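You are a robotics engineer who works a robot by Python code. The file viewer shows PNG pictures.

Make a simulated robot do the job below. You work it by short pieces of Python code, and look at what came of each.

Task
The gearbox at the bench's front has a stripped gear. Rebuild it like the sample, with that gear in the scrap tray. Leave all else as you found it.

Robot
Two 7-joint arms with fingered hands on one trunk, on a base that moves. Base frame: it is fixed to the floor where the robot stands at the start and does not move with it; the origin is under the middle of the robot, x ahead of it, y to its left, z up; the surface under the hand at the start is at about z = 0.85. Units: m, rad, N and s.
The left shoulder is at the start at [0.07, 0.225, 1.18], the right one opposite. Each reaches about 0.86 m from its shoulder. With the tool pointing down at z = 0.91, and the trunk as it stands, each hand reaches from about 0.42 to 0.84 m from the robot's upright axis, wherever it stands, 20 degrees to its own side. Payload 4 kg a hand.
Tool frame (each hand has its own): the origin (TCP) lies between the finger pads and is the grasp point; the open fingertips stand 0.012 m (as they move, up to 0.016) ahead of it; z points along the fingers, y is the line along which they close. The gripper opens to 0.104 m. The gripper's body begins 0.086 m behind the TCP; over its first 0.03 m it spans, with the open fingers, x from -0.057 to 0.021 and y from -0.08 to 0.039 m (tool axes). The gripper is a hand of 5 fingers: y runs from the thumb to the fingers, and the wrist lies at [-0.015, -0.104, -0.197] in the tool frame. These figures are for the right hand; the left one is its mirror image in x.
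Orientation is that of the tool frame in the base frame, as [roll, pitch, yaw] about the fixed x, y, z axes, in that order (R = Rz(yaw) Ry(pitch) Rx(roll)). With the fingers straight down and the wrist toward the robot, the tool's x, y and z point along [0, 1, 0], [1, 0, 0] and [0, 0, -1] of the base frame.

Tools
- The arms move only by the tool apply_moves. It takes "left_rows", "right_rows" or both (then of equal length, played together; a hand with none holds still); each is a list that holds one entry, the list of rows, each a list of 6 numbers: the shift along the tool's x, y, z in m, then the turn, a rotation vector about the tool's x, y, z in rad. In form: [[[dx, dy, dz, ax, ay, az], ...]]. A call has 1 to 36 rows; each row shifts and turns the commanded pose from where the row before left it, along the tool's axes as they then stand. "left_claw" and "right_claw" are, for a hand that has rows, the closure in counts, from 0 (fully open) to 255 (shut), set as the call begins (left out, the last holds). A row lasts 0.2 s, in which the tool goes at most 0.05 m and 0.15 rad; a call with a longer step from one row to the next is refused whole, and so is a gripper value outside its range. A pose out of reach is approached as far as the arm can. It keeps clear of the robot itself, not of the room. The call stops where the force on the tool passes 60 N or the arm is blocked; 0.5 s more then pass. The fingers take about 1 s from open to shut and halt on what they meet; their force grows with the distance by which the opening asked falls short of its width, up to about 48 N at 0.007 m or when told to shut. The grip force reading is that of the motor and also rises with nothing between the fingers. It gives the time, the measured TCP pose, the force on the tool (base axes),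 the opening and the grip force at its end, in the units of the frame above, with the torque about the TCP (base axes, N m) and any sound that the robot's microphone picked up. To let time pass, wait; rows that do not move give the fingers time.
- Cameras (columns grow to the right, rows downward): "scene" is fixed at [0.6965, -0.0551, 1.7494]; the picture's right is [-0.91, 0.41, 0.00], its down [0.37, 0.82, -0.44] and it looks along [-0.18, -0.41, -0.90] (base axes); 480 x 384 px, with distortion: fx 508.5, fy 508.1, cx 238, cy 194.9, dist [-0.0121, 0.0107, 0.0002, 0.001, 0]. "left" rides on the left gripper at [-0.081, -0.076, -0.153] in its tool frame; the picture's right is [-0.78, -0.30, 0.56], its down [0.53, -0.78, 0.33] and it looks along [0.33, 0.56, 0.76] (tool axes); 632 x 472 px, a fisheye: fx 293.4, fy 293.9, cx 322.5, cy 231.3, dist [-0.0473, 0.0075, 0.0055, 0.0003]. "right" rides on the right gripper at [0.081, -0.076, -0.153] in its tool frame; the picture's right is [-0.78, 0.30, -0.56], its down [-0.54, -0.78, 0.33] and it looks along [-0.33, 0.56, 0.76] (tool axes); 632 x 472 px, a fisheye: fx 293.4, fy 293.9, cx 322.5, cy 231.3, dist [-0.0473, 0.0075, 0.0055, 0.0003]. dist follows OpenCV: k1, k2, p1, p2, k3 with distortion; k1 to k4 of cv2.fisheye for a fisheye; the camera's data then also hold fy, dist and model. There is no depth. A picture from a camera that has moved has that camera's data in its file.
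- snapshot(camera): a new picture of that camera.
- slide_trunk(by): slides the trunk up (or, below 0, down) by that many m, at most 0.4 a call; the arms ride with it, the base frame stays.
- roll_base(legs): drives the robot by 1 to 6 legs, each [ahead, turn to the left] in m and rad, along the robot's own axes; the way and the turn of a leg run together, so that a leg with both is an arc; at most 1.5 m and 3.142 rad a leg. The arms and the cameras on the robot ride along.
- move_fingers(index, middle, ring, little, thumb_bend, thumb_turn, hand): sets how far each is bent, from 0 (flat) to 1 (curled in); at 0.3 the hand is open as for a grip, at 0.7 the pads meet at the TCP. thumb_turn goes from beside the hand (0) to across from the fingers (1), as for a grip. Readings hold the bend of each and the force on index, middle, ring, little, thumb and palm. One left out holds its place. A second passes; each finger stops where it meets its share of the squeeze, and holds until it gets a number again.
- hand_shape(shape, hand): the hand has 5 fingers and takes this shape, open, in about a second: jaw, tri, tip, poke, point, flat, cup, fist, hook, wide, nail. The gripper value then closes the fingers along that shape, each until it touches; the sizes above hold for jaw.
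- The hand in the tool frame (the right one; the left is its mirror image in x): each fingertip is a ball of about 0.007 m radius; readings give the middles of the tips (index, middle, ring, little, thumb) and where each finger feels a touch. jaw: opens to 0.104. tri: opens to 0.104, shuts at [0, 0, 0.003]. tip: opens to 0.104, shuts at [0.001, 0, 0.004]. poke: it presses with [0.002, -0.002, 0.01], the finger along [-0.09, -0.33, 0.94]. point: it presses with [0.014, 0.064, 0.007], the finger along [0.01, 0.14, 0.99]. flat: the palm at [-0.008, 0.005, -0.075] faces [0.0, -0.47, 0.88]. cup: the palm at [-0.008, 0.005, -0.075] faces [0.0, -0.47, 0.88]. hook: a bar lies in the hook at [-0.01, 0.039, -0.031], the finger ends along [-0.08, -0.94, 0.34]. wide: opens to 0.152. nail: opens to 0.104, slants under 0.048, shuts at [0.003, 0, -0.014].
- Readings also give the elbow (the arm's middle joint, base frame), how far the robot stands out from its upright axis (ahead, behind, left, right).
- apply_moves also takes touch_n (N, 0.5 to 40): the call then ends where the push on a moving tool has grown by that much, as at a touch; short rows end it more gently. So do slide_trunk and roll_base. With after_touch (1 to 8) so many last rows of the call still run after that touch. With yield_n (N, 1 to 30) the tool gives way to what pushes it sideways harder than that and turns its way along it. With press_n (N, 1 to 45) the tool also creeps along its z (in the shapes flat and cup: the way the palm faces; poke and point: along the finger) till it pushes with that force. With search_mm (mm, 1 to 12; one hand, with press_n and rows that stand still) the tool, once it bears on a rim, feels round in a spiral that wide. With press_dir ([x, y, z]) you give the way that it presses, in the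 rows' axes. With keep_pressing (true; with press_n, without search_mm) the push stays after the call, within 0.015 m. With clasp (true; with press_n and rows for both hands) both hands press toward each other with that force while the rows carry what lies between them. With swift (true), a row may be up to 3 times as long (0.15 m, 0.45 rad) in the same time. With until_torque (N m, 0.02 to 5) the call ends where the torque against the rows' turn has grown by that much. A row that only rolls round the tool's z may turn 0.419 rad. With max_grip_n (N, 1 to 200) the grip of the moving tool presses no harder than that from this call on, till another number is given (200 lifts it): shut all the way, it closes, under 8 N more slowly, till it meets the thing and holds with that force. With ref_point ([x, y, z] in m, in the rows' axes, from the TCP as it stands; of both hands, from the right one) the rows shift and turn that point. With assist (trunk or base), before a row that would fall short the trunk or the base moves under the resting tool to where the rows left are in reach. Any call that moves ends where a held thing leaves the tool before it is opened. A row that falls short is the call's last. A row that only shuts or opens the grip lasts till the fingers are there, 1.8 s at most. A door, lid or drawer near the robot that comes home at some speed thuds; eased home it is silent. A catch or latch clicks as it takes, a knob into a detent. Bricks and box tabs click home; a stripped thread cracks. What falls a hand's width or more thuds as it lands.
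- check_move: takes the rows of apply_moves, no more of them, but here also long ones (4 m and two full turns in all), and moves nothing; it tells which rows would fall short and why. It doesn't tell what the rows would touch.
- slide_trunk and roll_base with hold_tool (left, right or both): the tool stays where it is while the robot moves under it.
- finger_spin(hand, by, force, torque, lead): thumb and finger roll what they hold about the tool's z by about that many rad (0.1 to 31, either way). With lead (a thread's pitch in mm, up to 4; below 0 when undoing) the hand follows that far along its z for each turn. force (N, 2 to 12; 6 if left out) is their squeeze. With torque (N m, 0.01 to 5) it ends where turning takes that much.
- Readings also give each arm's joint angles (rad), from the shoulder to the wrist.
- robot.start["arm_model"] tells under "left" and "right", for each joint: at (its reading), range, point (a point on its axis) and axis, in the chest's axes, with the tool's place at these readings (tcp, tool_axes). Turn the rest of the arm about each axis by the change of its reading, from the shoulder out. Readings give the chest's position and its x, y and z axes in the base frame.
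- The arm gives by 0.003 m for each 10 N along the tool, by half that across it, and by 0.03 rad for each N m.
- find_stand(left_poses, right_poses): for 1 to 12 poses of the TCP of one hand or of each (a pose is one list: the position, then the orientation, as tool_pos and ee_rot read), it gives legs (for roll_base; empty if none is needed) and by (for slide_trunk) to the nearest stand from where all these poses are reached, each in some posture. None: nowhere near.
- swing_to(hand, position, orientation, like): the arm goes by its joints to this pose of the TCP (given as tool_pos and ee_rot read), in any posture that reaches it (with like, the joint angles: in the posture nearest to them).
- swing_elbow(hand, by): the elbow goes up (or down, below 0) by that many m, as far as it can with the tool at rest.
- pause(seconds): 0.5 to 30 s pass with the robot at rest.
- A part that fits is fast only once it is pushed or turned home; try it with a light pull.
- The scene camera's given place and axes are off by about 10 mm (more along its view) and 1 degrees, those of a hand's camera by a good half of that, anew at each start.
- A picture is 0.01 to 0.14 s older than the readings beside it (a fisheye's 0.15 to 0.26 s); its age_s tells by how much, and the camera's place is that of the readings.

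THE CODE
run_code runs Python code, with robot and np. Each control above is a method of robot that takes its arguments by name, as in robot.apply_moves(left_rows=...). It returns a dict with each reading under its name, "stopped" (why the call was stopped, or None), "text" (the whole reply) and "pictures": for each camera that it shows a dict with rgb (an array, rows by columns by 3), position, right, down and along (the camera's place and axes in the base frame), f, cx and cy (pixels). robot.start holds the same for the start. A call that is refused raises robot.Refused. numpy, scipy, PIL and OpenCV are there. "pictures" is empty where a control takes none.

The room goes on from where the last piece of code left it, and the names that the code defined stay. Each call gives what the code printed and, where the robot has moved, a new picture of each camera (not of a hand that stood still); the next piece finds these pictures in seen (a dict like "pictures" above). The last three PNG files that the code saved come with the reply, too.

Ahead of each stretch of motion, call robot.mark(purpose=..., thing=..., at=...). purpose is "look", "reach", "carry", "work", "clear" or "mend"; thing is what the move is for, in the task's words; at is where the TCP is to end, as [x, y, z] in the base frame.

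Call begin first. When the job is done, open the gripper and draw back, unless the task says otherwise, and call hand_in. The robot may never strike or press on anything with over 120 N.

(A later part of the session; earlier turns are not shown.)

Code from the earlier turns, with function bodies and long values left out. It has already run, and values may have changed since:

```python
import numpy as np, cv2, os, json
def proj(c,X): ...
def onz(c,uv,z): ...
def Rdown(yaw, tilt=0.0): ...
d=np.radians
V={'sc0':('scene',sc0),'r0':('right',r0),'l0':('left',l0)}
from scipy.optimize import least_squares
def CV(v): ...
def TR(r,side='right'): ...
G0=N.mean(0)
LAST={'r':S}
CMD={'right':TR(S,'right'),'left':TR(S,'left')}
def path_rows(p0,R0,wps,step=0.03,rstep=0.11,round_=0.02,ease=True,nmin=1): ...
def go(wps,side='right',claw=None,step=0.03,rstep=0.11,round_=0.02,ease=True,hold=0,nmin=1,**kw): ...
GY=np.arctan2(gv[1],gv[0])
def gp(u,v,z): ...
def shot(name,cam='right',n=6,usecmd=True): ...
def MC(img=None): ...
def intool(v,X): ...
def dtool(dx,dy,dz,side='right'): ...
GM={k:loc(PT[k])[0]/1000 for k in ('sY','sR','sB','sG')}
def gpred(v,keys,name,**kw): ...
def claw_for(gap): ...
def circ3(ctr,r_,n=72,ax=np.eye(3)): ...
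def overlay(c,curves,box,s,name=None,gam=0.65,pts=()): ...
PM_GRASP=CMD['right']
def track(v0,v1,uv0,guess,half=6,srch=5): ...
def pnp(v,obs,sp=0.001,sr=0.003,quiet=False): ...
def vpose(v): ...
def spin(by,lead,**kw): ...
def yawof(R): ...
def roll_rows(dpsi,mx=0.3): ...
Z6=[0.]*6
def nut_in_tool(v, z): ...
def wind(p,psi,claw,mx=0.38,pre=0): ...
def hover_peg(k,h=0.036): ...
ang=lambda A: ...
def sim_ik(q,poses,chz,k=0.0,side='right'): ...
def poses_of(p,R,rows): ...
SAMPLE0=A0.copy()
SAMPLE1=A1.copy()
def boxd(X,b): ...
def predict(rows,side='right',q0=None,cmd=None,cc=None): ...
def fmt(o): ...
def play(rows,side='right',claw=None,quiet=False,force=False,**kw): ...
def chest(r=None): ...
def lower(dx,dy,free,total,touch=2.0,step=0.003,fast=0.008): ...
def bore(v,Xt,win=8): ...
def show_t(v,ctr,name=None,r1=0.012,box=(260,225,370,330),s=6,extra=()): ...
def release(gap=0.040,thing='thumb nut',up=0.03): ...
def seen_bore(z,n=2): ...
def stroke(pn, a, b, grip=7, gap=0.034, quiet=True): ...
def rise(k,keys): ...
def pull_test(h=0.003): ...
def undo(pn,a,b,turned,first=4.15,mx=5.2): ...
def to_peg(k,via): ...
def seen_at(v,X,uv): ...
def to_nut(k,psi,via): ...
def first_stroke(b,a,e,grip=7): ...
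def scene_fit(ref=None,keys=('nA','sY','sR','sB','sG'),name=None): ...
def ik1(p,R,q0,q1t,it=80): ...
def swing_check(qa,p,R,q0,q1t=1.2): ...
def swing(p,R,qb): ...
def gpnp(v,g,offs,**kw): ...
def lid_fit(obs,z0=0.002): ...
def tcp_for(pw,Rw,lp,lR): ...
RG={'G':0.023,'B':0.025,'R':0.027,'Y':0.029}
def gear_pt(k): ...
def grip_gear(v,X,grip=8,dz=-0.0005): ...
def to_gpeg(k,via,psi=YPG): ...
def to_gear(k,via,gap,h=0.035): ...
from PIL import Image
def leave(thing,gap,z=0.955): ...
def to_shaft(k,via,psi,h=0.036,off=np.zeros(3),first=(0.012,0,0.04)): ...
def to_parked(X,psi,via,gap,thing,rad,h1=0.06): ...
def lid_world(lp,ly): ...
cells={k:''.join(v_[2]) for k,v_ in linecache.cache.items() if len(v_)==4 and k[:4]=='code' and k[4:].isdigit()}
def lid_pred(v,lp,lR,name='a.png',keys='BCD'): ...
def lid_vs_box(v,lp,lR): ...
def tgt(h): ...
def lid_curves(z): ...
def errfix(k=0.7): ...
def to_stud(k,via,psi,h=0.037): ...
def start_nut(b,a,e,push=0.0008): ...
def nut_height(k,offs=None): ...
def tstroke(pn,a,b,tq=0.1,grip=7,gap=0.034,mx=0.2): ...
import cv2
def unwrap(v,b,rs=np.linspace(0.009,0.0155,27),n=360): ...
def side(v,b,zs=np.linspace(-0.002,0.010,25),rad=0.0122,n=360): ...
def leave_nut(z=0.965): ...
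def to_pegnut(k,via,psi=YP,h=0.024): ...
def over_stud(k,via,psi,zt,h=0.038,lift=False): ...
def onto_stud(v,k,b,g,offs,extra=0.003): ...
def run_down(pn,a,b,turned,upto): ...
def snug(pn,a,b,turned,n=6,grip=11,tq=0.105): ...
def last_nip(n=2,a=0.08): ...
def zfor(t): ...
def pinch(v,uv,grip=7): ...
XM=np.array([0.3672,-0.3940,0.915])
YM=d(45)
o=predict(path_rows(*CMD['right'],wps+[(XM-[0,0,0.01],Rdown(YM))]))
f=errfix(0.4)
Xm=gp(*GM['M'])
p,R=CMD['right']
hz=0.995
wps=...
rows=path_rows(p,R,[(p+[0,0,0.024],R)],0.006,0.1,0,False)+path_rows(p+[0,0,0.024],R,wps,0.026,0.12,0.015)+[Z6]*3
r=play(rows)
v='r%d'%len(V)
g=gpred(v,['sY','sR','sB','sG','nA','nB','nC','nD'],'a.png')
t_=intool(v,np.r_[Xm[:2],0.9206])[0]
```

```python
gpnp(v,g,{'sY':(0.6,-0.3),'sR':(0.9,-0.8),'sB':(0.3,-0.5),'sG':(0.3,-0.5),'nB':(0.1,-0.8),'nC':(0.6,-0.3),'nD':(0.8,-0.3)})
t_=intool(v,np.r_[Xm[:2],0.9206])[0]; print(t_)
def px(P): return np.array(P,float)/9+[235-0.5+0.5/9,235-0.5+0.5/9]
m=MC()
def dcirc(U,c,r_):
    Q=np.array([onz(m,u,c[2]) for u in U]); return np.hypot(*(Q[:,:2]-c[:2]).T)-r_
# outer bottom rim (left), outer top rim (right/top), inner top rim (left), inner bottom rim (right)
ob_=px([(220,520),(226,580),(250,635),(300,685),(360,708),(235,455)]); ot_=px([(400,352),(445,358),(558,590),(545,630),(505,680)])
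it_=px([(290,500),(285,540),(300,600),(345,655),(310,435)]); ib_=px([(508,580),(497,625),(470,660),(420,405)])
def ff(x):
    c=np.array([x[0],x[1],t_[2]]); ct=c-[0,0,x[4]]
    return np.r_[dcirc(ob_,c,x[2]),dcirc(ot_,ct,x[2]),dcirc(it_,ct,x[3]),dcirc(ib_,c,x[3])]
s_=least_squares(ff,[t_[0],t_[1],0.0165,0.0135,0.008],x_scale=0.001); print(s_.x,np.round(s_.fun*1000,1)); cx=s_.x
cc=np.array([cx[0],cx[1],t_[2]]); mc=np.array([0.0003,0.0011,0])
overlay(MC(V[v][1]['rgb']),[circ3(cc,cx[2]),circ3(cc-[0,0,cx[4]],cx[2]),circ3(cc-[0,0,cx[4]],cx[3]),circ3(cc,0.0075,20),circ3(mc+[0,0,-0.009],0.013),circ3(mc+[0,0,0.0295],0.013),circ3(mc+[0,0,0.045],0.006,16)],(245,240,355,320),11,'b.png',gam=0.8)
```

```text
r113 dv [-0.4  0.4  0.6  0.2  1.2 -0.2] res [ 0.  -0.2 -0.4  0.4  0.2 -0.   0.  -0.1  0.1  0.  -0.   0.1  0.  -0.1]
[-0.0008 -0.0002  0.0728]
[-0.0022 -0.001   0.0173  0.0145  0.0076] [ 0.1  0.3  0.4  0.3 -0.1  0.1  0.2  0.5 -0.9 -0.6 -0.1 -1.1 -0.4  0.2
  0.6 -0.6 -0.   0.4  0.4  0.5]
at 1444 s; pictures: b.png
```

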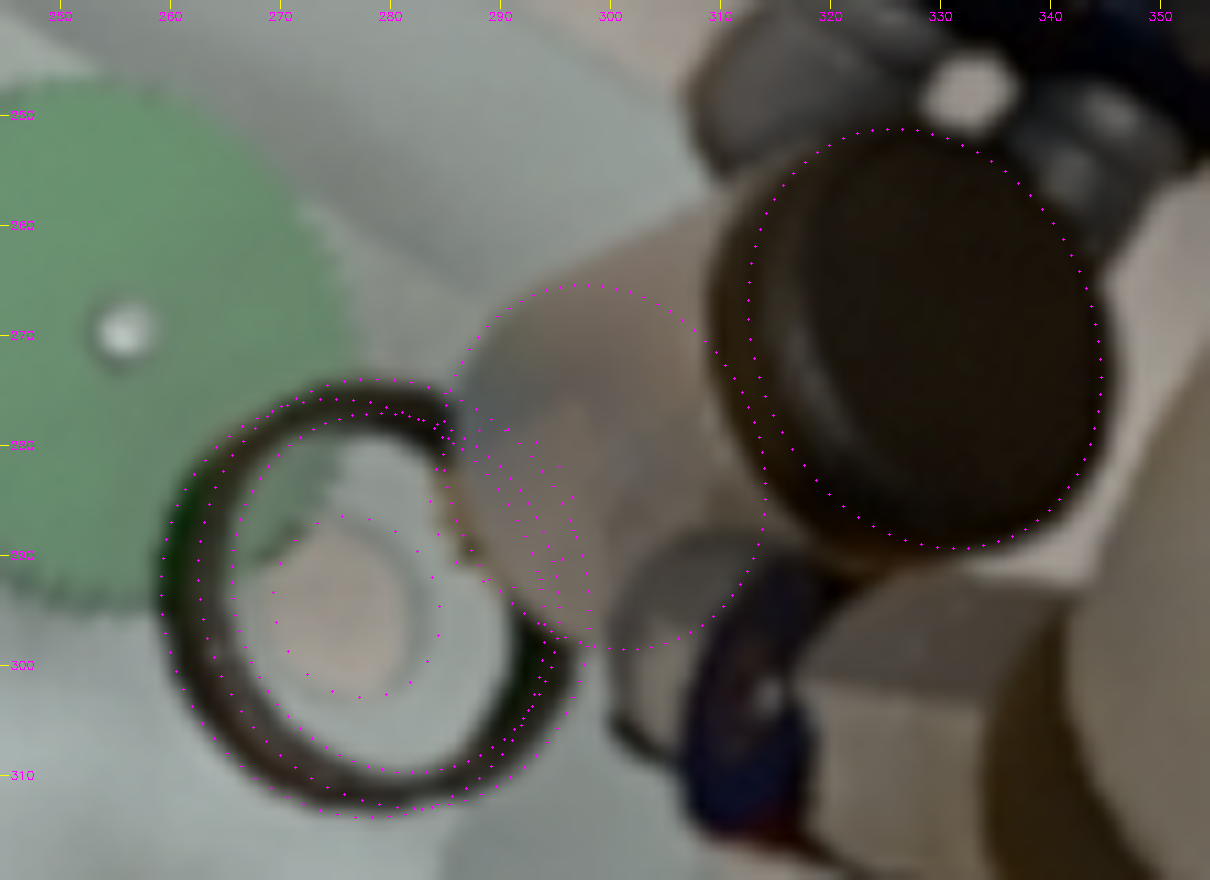

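```python
p_,R_=TR(LAST['r']); Wc=p_+R_@np.array([-0.0018,-0.001,0.0728]); f=errfix(0.4); mb=np.array([0.0003,0.0011,0.0295])
r=go([dtool(-0.0021+f[0],-0.0021+f[1],0.010),dtool(-0.0021+f[0],-0.0021+f[1],0.023)],step=0.006,round_=0.001,ease=False)
p_,R_=TR(r); e=R_.T@(Wc-p_)-mb; print('left over',e)
rows=[[float(0.8*e[0]),float(0.8*e[1]),0.002,0,0,0]]+[[0,0,0.0025,0,0,0]]*int(np.ceil((e[2]+0.001)/0.0025))
r=play(rows,touch_n=3.5)
r=play([Z6]*3,quiet=True); print(r['right_mean force'],r['right_tool_pos'],r.get('right_touch'),PM_GRASP[0])
v='r%d'%len(V); shot(v,n=3,usecmd=False)
Image.fromarray(np.hstack([overlay(V[k][1],[],(250,215,370,340),6,gam=0.7) for k in ('r9',v)])).save('a.png')
```

```text
t=1445.0 stop: None | p [ 0.6274 -0.5933  0.9704] yaw -19.0 err [ 0.5 -0.3 -1.6] [ 0.35 -0.03 -0.1 ] F [-0.2, 0.5, -1.0] T [0.03, -0.06, 0.02] gap 0.0187 ff [6.8, 6.0, 0.0, 0.0, 10.5, 0.0]
left over [0.0008 0.0003 0.0203]
t=1447.8 stop: stopped in row 10 (right hand): the force on the tool changed by as much as | p [ 0.6288 -0.5916  0.9492] yaw -19.0 err [ 1.4  0.8 -0.1] [ 0.31 -0.14 -0.11] F [-0.5, 1.5, -0.3] T [-0.01, -0.08, 0.0] gap 0.0182 ff [6.8, 5.6, 0.0, 0.1, 10.7, 0.0]
   >> heard: snap
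[-0.54, 1.09, -0.27] [0.6288, -0.5916, 0.9493] [[0.0063, 0.0132, 0.004], [-0.0064, 0.0136, 0.0042], None, None, [0.0014, -0.013, 0.0041]] [ 0.6307 -0.5953  0.949 ]
at 1448 s; pictures: scene, right, a.png
```

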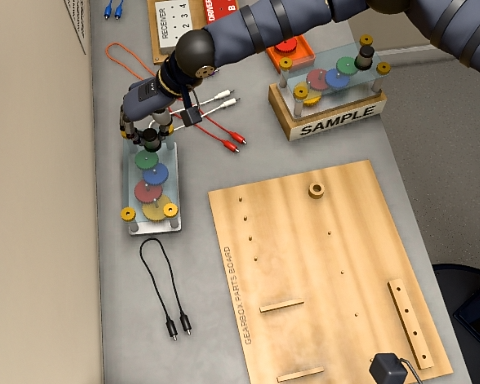

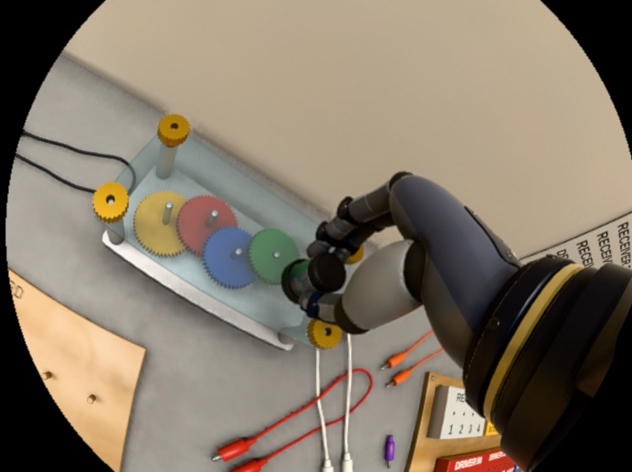

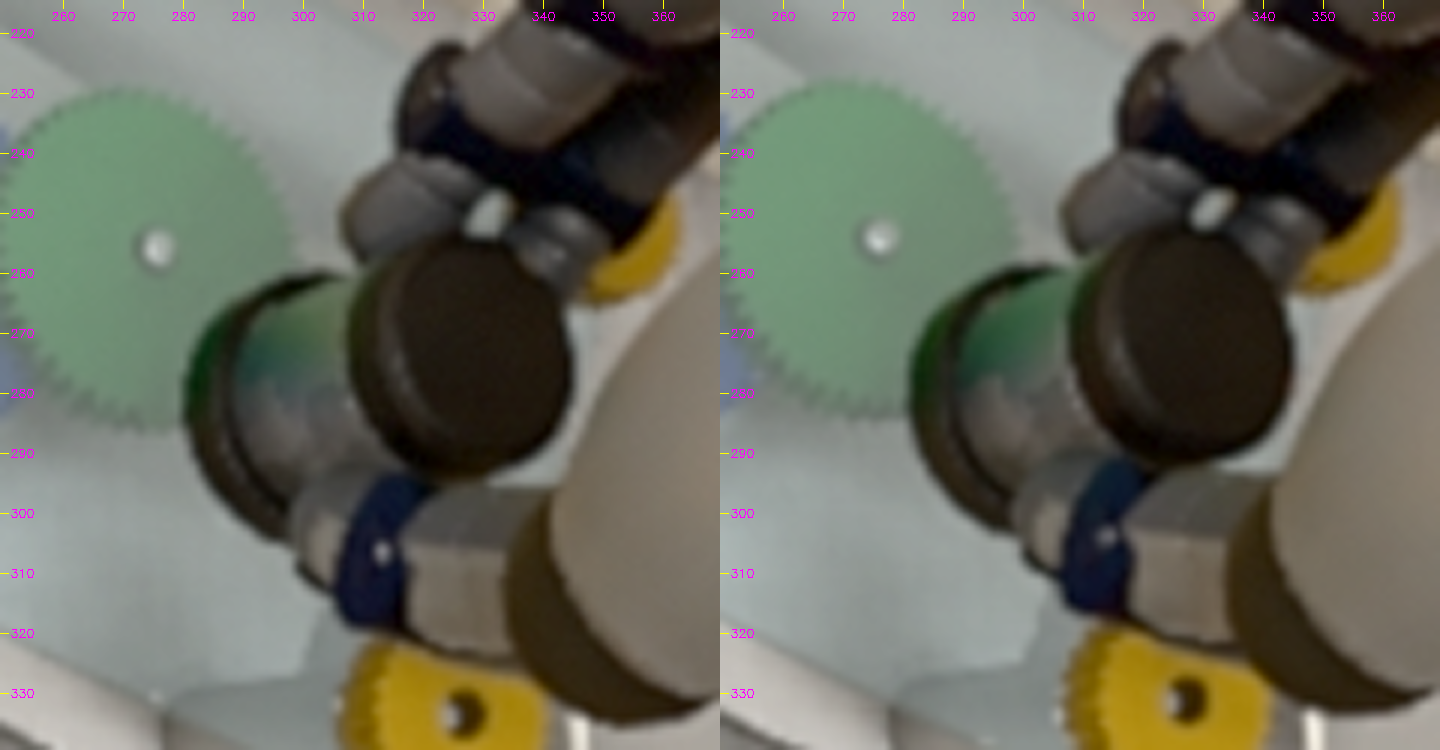

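```python
p0_=CMD['right'][0].copy(); robot.mark(purpose='work',thing='motor',at=[float(x) for x in p0_])
r=play([[0,0,0.0009,0,0,0]]*2+[Z6]*3); print(r['right_mean force'])
r=play([[0,0,-0.0018,0,0,0],[0,0,-0.0006,0,0,0],[0,0,-0.0006,0,0,0]]+[Z6]*3); print(r['right_mean force'],r.get('right_touch'))
v='r%d'%len(V); shot(v,n=3,usecmd=False)
Image.fromarray(np.hstack([overlay(V[k][1],[],(250,215,370,340),6,gam=0.7) for k in ('r114',v)])).save('a.png')
```

```text
t=1449.5 stop: None | p [ 0.6287 -0.5916  0.9489] yaw -18.8 err [1.3 0.8 1.4] [ 0.3  -0.2   0.01] F [0.9, 1.9, 3.5] T [0.02, -0.03, 0.03] gap 0.018 ff [8.0, 6.1, 0.0, 0.0, 10.8, 0.1]
[0.85, 0.95, 2.89]
t=1450.8 stop: None | p [ 0.6288 -0.5917  0.9494] yaw -18.8 err [ 1.4  0.7 -1.1] [ 0.3  -0.01  0.07] F [-0.7, 2.3, -1.3] T [0.0, -0.02, 0.06] gap 0.0179 ff [7.5, 5.3, 0.1, 0.0, 10.3, 0.1]
[0.67, 2.07, -0.7] [[0.0062, 0.0134, 0.0041], [-0.0062, 0.0132, 0.0042], None, None, [0.0009, -0.0145, 0.0025]]
at 1451 s; pictures: scene, a.png
```

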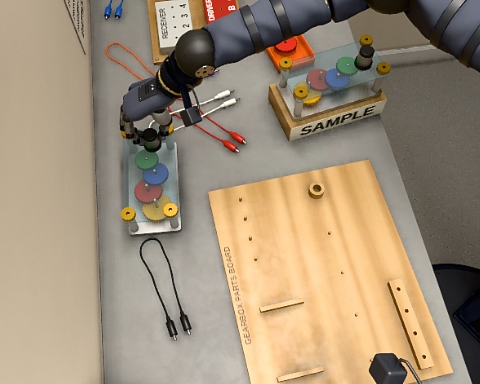

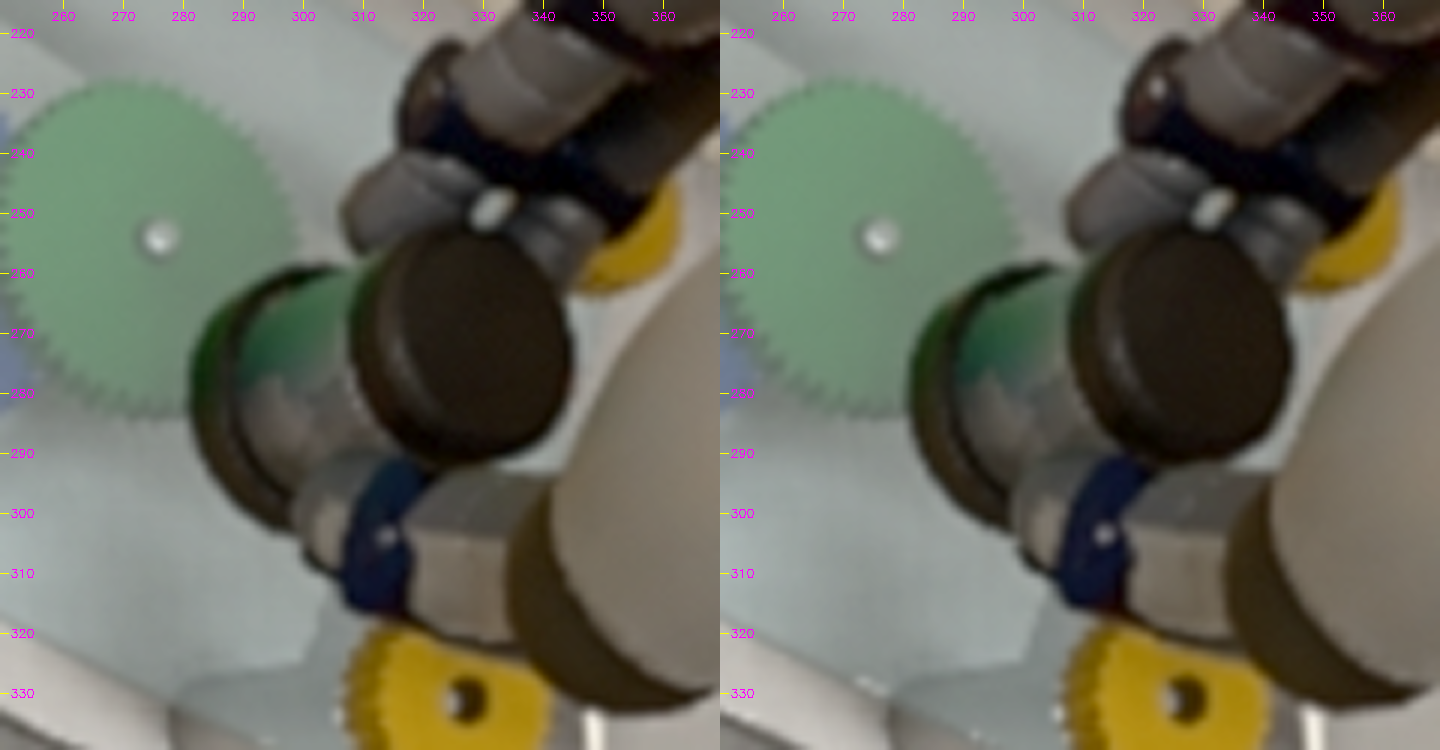

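```python
r=play([[0,0,-0.0005,0,0,0]]*2+[Z6]*3); print(r['right_mean force'],r.get('right_touch'))
v='r%d'%len(V); shot(v,n=3,usecmd=False)
Image.fromarray(np.hstack([overlay(V[k][1],[],(250,215,370,340),6,gam=0.7) for k in ('r114',v)])).save('a.png')
```

```text
t=1451.9 stop: None | p [ 0.6288 -0.5919  0.9495] yaw -18.8 err [ 1.4  0.5 -2. ] [ 0.3  -0.01  0.07] F [0.8, 2.4, -3.0] T [0.0, 0.03, 0.01] gap 0.0178 ff [7.5, 4.9, 0.0, 0.0, 10.1, 0.0]
[0.47, 3.46, -2.49] [[0.0057, 0.0131, 0.0034], [-0.0054, 0.0127, 0.0039], None, None, [0.0014, -0.0138, 0.0029]]
at 1452 s; pictures: scene, a.png
```

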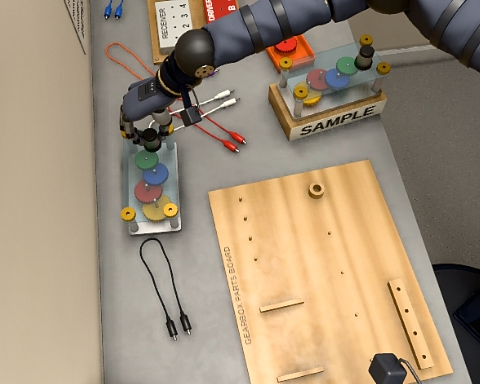

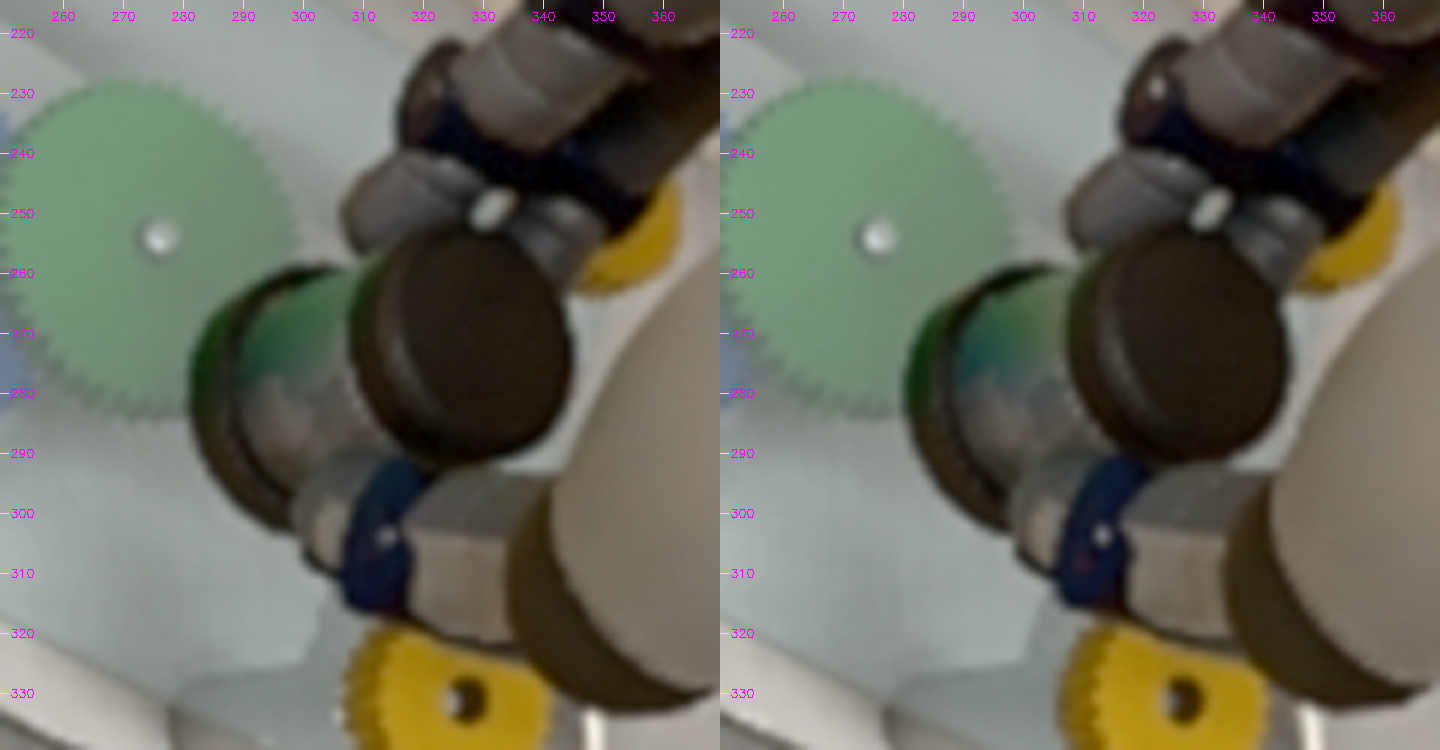

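```python
pe_=np.array([0.53,-0.42,1.06]); robot.mark(purpose='clear',thing='motor',at=[float(x) for x in pe_])
r=play([[0,0,0.0018,0,0,0]],quiet=True)
r=play([Z6],claw=claw_for(0.048),quiet=True); print(r['right_finger forces'],r['right_wrist_force'])
p,R=CMD['right']
r=go([(np.r_[p[:2],0.995],R)],step=0.014,ease=False); assert not r['stopped']
v='r%d'%len(V)
r=go([(np.r_[p[:2]+[-0.015,0.02],1.025],R),(pe_,Rdown(d(-15)))],claw=0,step=0.03,hold=3); print(r['right_joint angles'],r['right_elbow'])
shot(v,n=4,usecmd=False); vs='sc%d'%len(V); shot(vs,'scene',8)
A_=V['sc0'][1]['rgb'].astype(np.uint8); B_=V[vs][1]['rgb'].astype(np.uint8)
Image.fromarray(np.hstack([A_,B_])).resize((1920,768),Image.LANCZOS).save('a.png')
Image.fromarray(V[v][1]['rgb'].astype(np.uint8)).resize((1264,944),Image.LANCZOS).save('b.png')
Image.fromarray(np.hstack([cv2.resize(B_[105:245,105:205],None,fx=6,fy=6,interpolation=cv2.INTER_CUBIC),cv2.resize(B_[0:140,250:400],None,fx=6,fy=6,interpolation=cv2.INTER_CUBIC)])).save('c.png')
```

```text
[0.1, 0.0, 0.0, 0.1, 0.0, 0.0] [-0.5, -0.7, -0.4]
t=1455.4 stop: None | p [ 0.6277 -0.5909  0.9947] yaw -18.9 err [ 0.3  1.5 -0.3] [ 0.17 -0.02 -0.05] F [-0.3, 1.0, -0.5] T [0.07, 0.0, 0.0] gap 0.0474 ff [0.0, 0.0, 0.0, 0.0, 0.0, 0.0]
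t=1458.0 stop: None | p [ 0.5308 -0.4214  1.0604] yaw -15.3 err [ 0.8 -1.4  0.4] [ 0.15 -0.31 -0.34] F [0.3, 0.1, 0.7] T [0.04, -0.02, -0.04] gap 0.0966 ff [0.0, 0.1, 0.1, 0.0, 0.1, 0.1]
[0.63, 1.995, -0.85, 2.054, 1.25, -0.815, 0.979] [0.1472, -0.5115, 1.3423]
at 1464 s; pictures: scene, right, a.png, b.png, c.png
```

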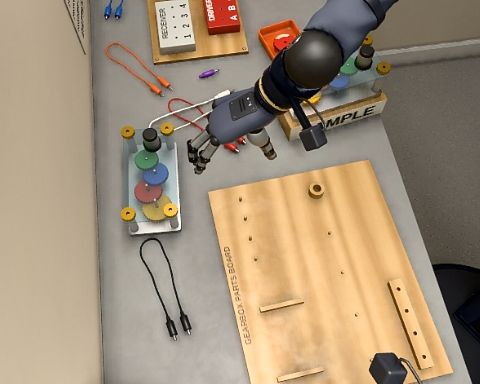

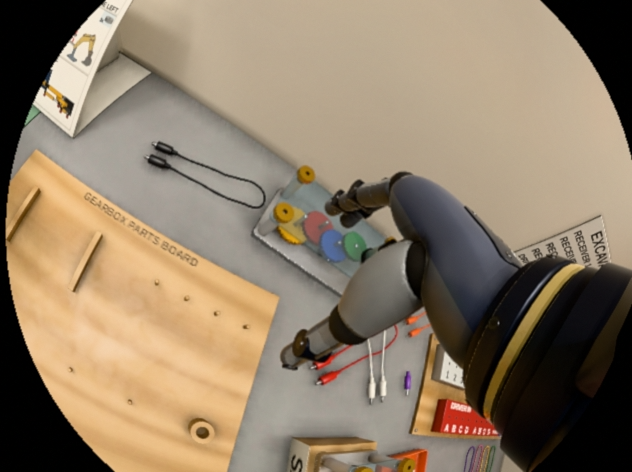

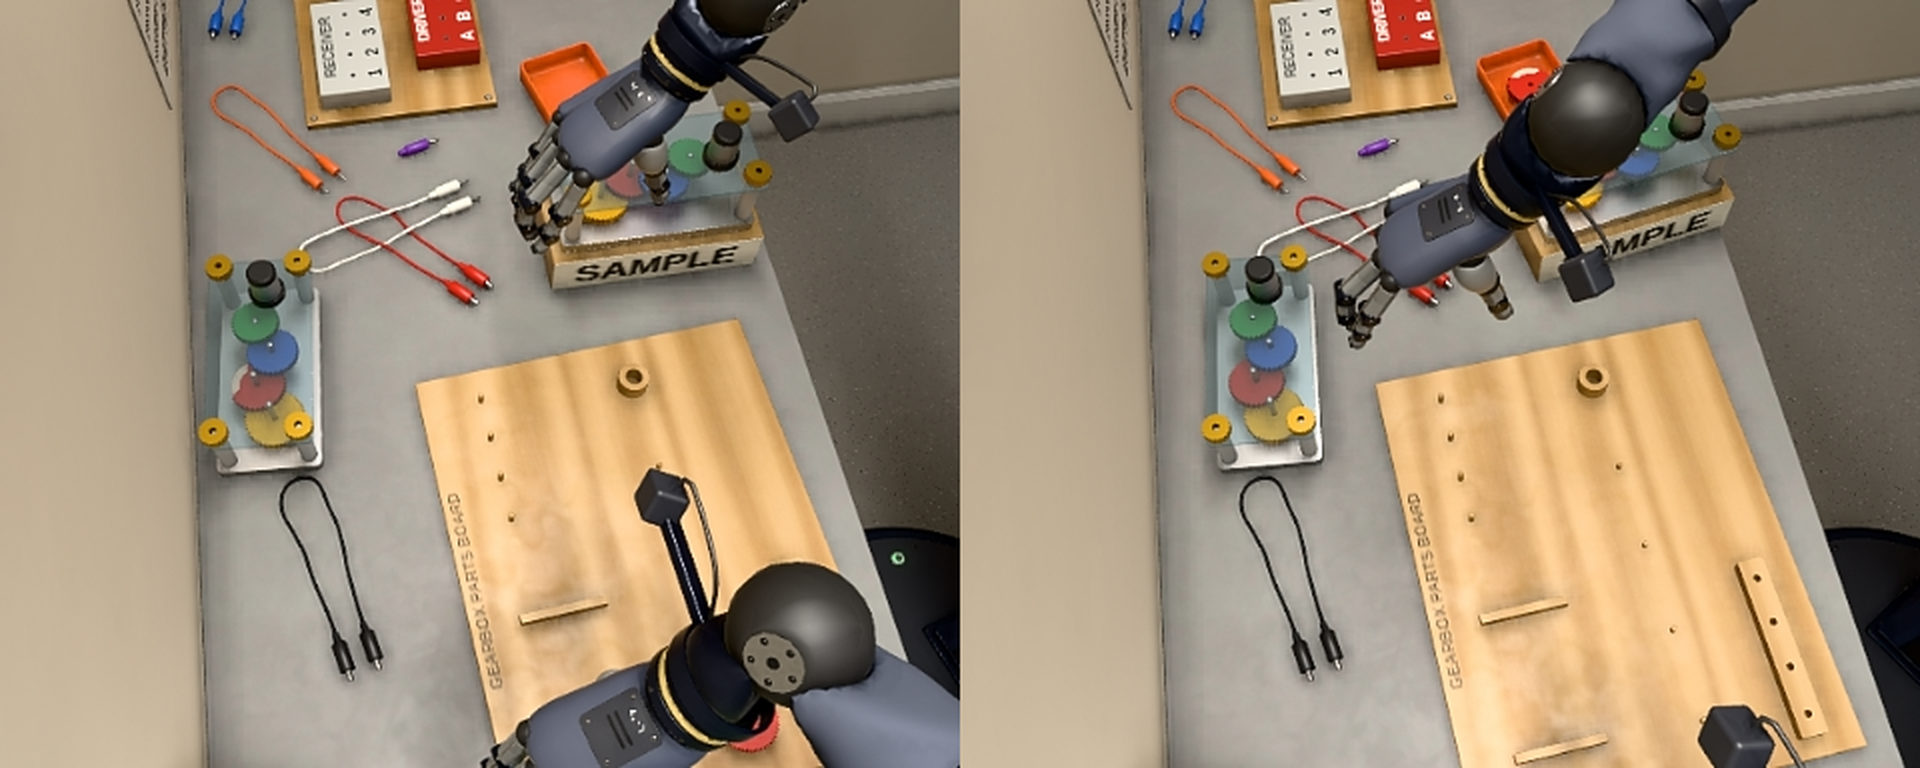

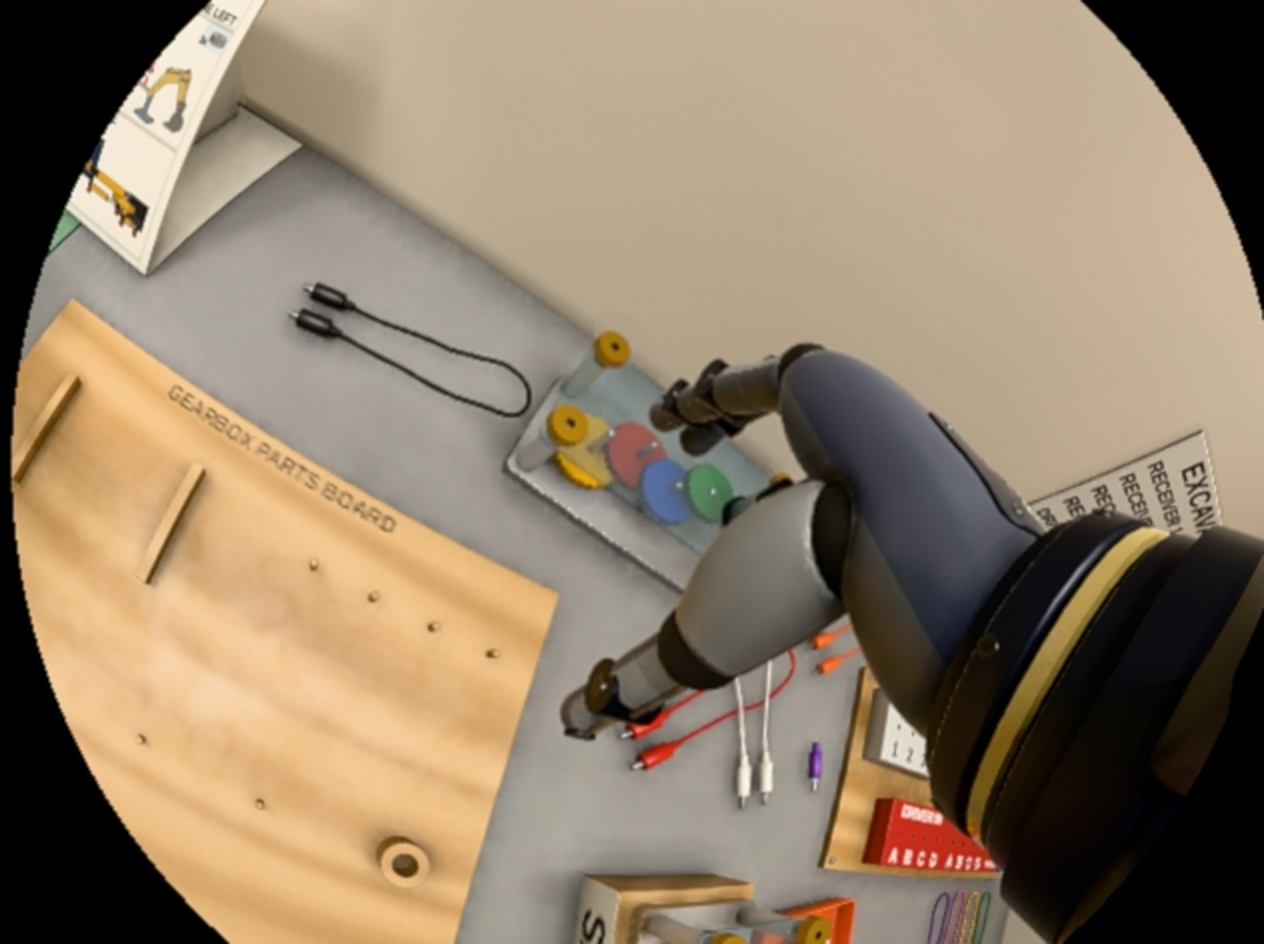

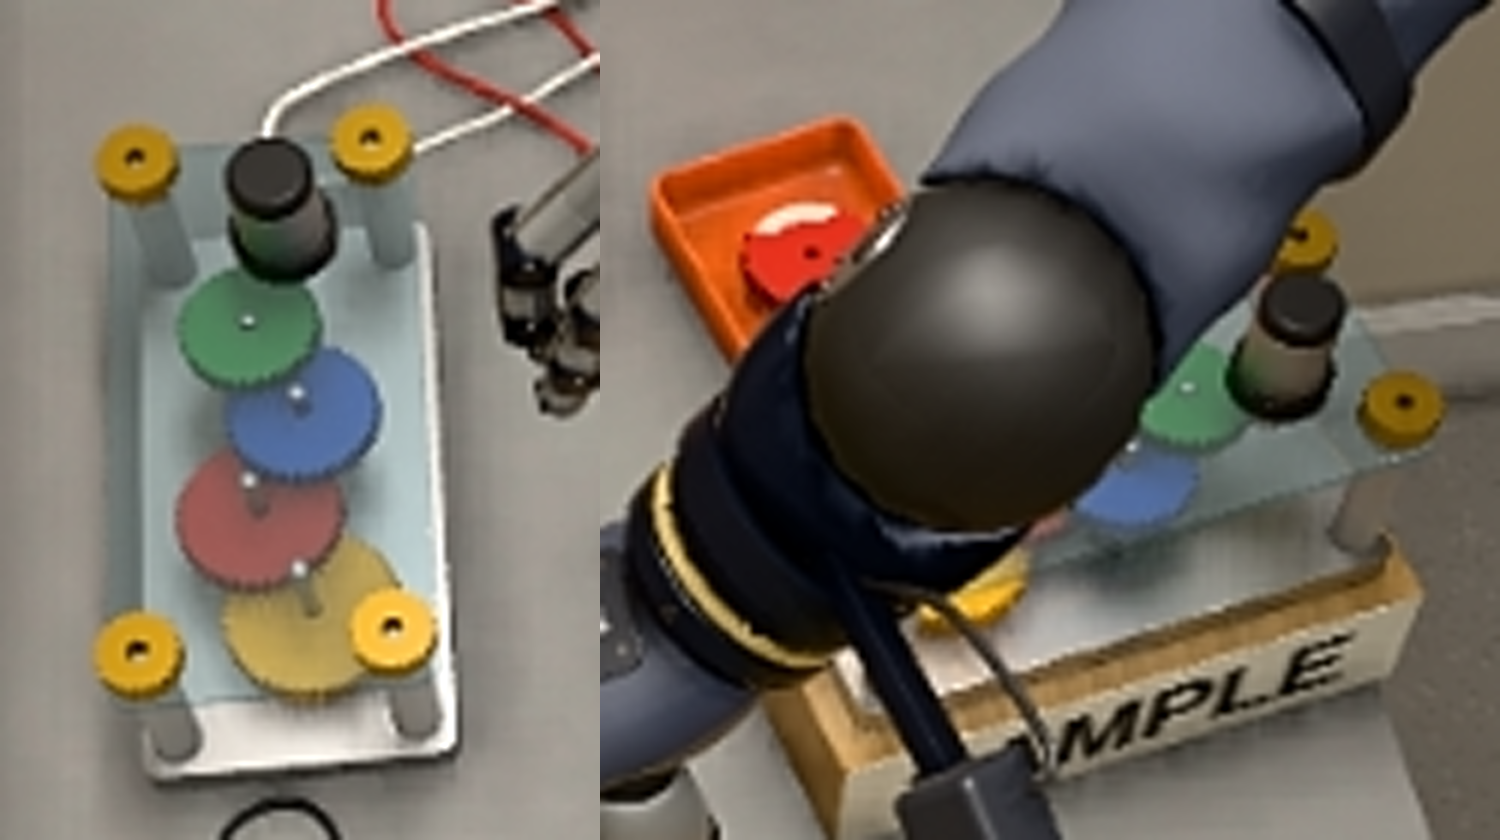

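```python
gs=gpred(vs,['nA','nB','nC','nD','sG','sB','sR','sY','M'],'a.png'); print(gs)
print('gearbox shift',np.linalg.norm(G0[:2]-[0.692,-0.552]),np.degrees(GY))
print(SAMPLE0,SAMPLE1)
c=CV(vs)
for u in [(250+(1403-600)/6-0.42,402/6-0.42),(250+(1301-600)/6-0.42,235/6-0.42)]: print('sample nut now',onz(c,u,0.9829))
# gear heights in the last close hand picture, against the heights found before taking it apart
overlay(CV('r113'),[circ3(gear_pt(k),RG[k],60) for k in 'YRBG'],(120,200,300,310),7,'b.png')
```

```text
{'nA': (np.float64(127.8), np.float64(131.0)), 'nB': (np.float64(166.9), np.float64(127.8)), 'nC': (np.float64(128.1), np.float64(213.1)), 'nD': (np.float64(170.5), np.float64(209.3)), 'sG': (np.float64(146.2), np.float64(158.0)), 'sB': (np.float64(154.4), np.float64(170.0)), 'sR': (np.float64(146.5), np.float64(184.6)), 'sY': (np.float64(154.9), np.float64(199.5)), 'M': (np.float64(149.4), np.float64(134.3))}
gearbox shift 0.039322155601506606 -18.848246863762366
[[ 0.3403 -0.6189  0.9824]
 [ 0.3608 -0.5461  0.9824]
 [ 0.171  -0.5713  0.9824]
 [ 0.1916 -0.4979  0.9824]] [[ 0.3297 -0.623   0.9824]
 [ 0.3354 -0.5475  0.9824]
 [ 0.1542 -0.6089  0.9824]
 [ 0.16   -0.5323  0.9824]]
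sample nut now [ 0.1604 -0.5328  0.9829]
sample nut now [ 0.1534 -0.6087  0.9829]
at 1464 s; pictures: a.png, b.png
```

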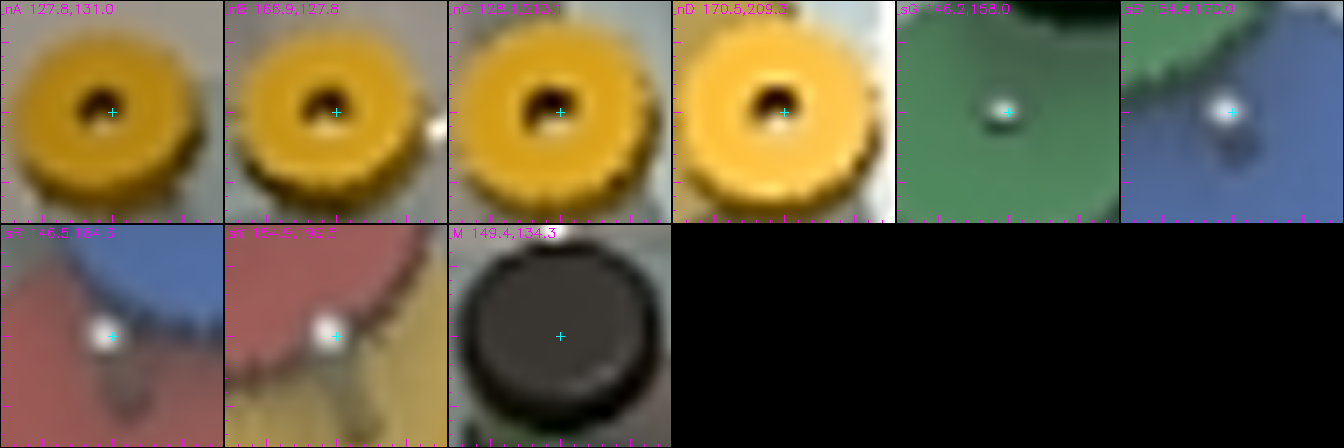

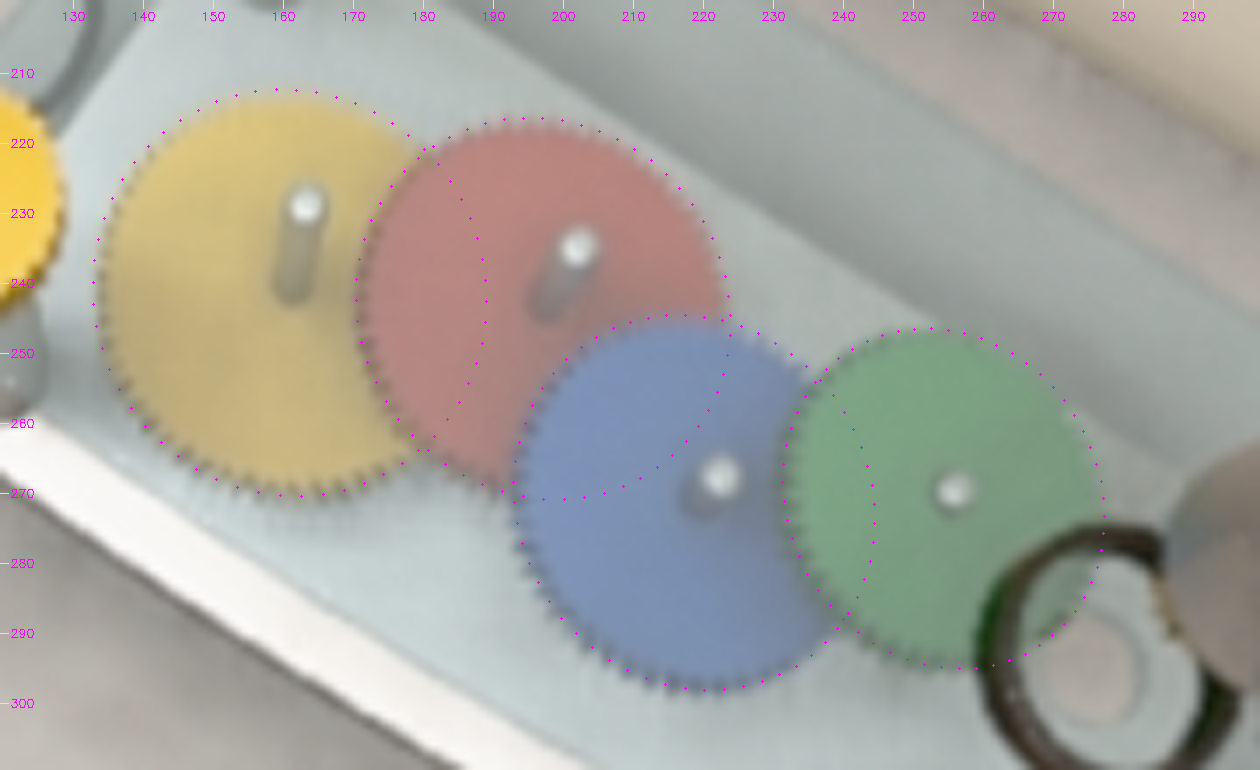

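Request:
hand_in()

```text
Handed in.
```

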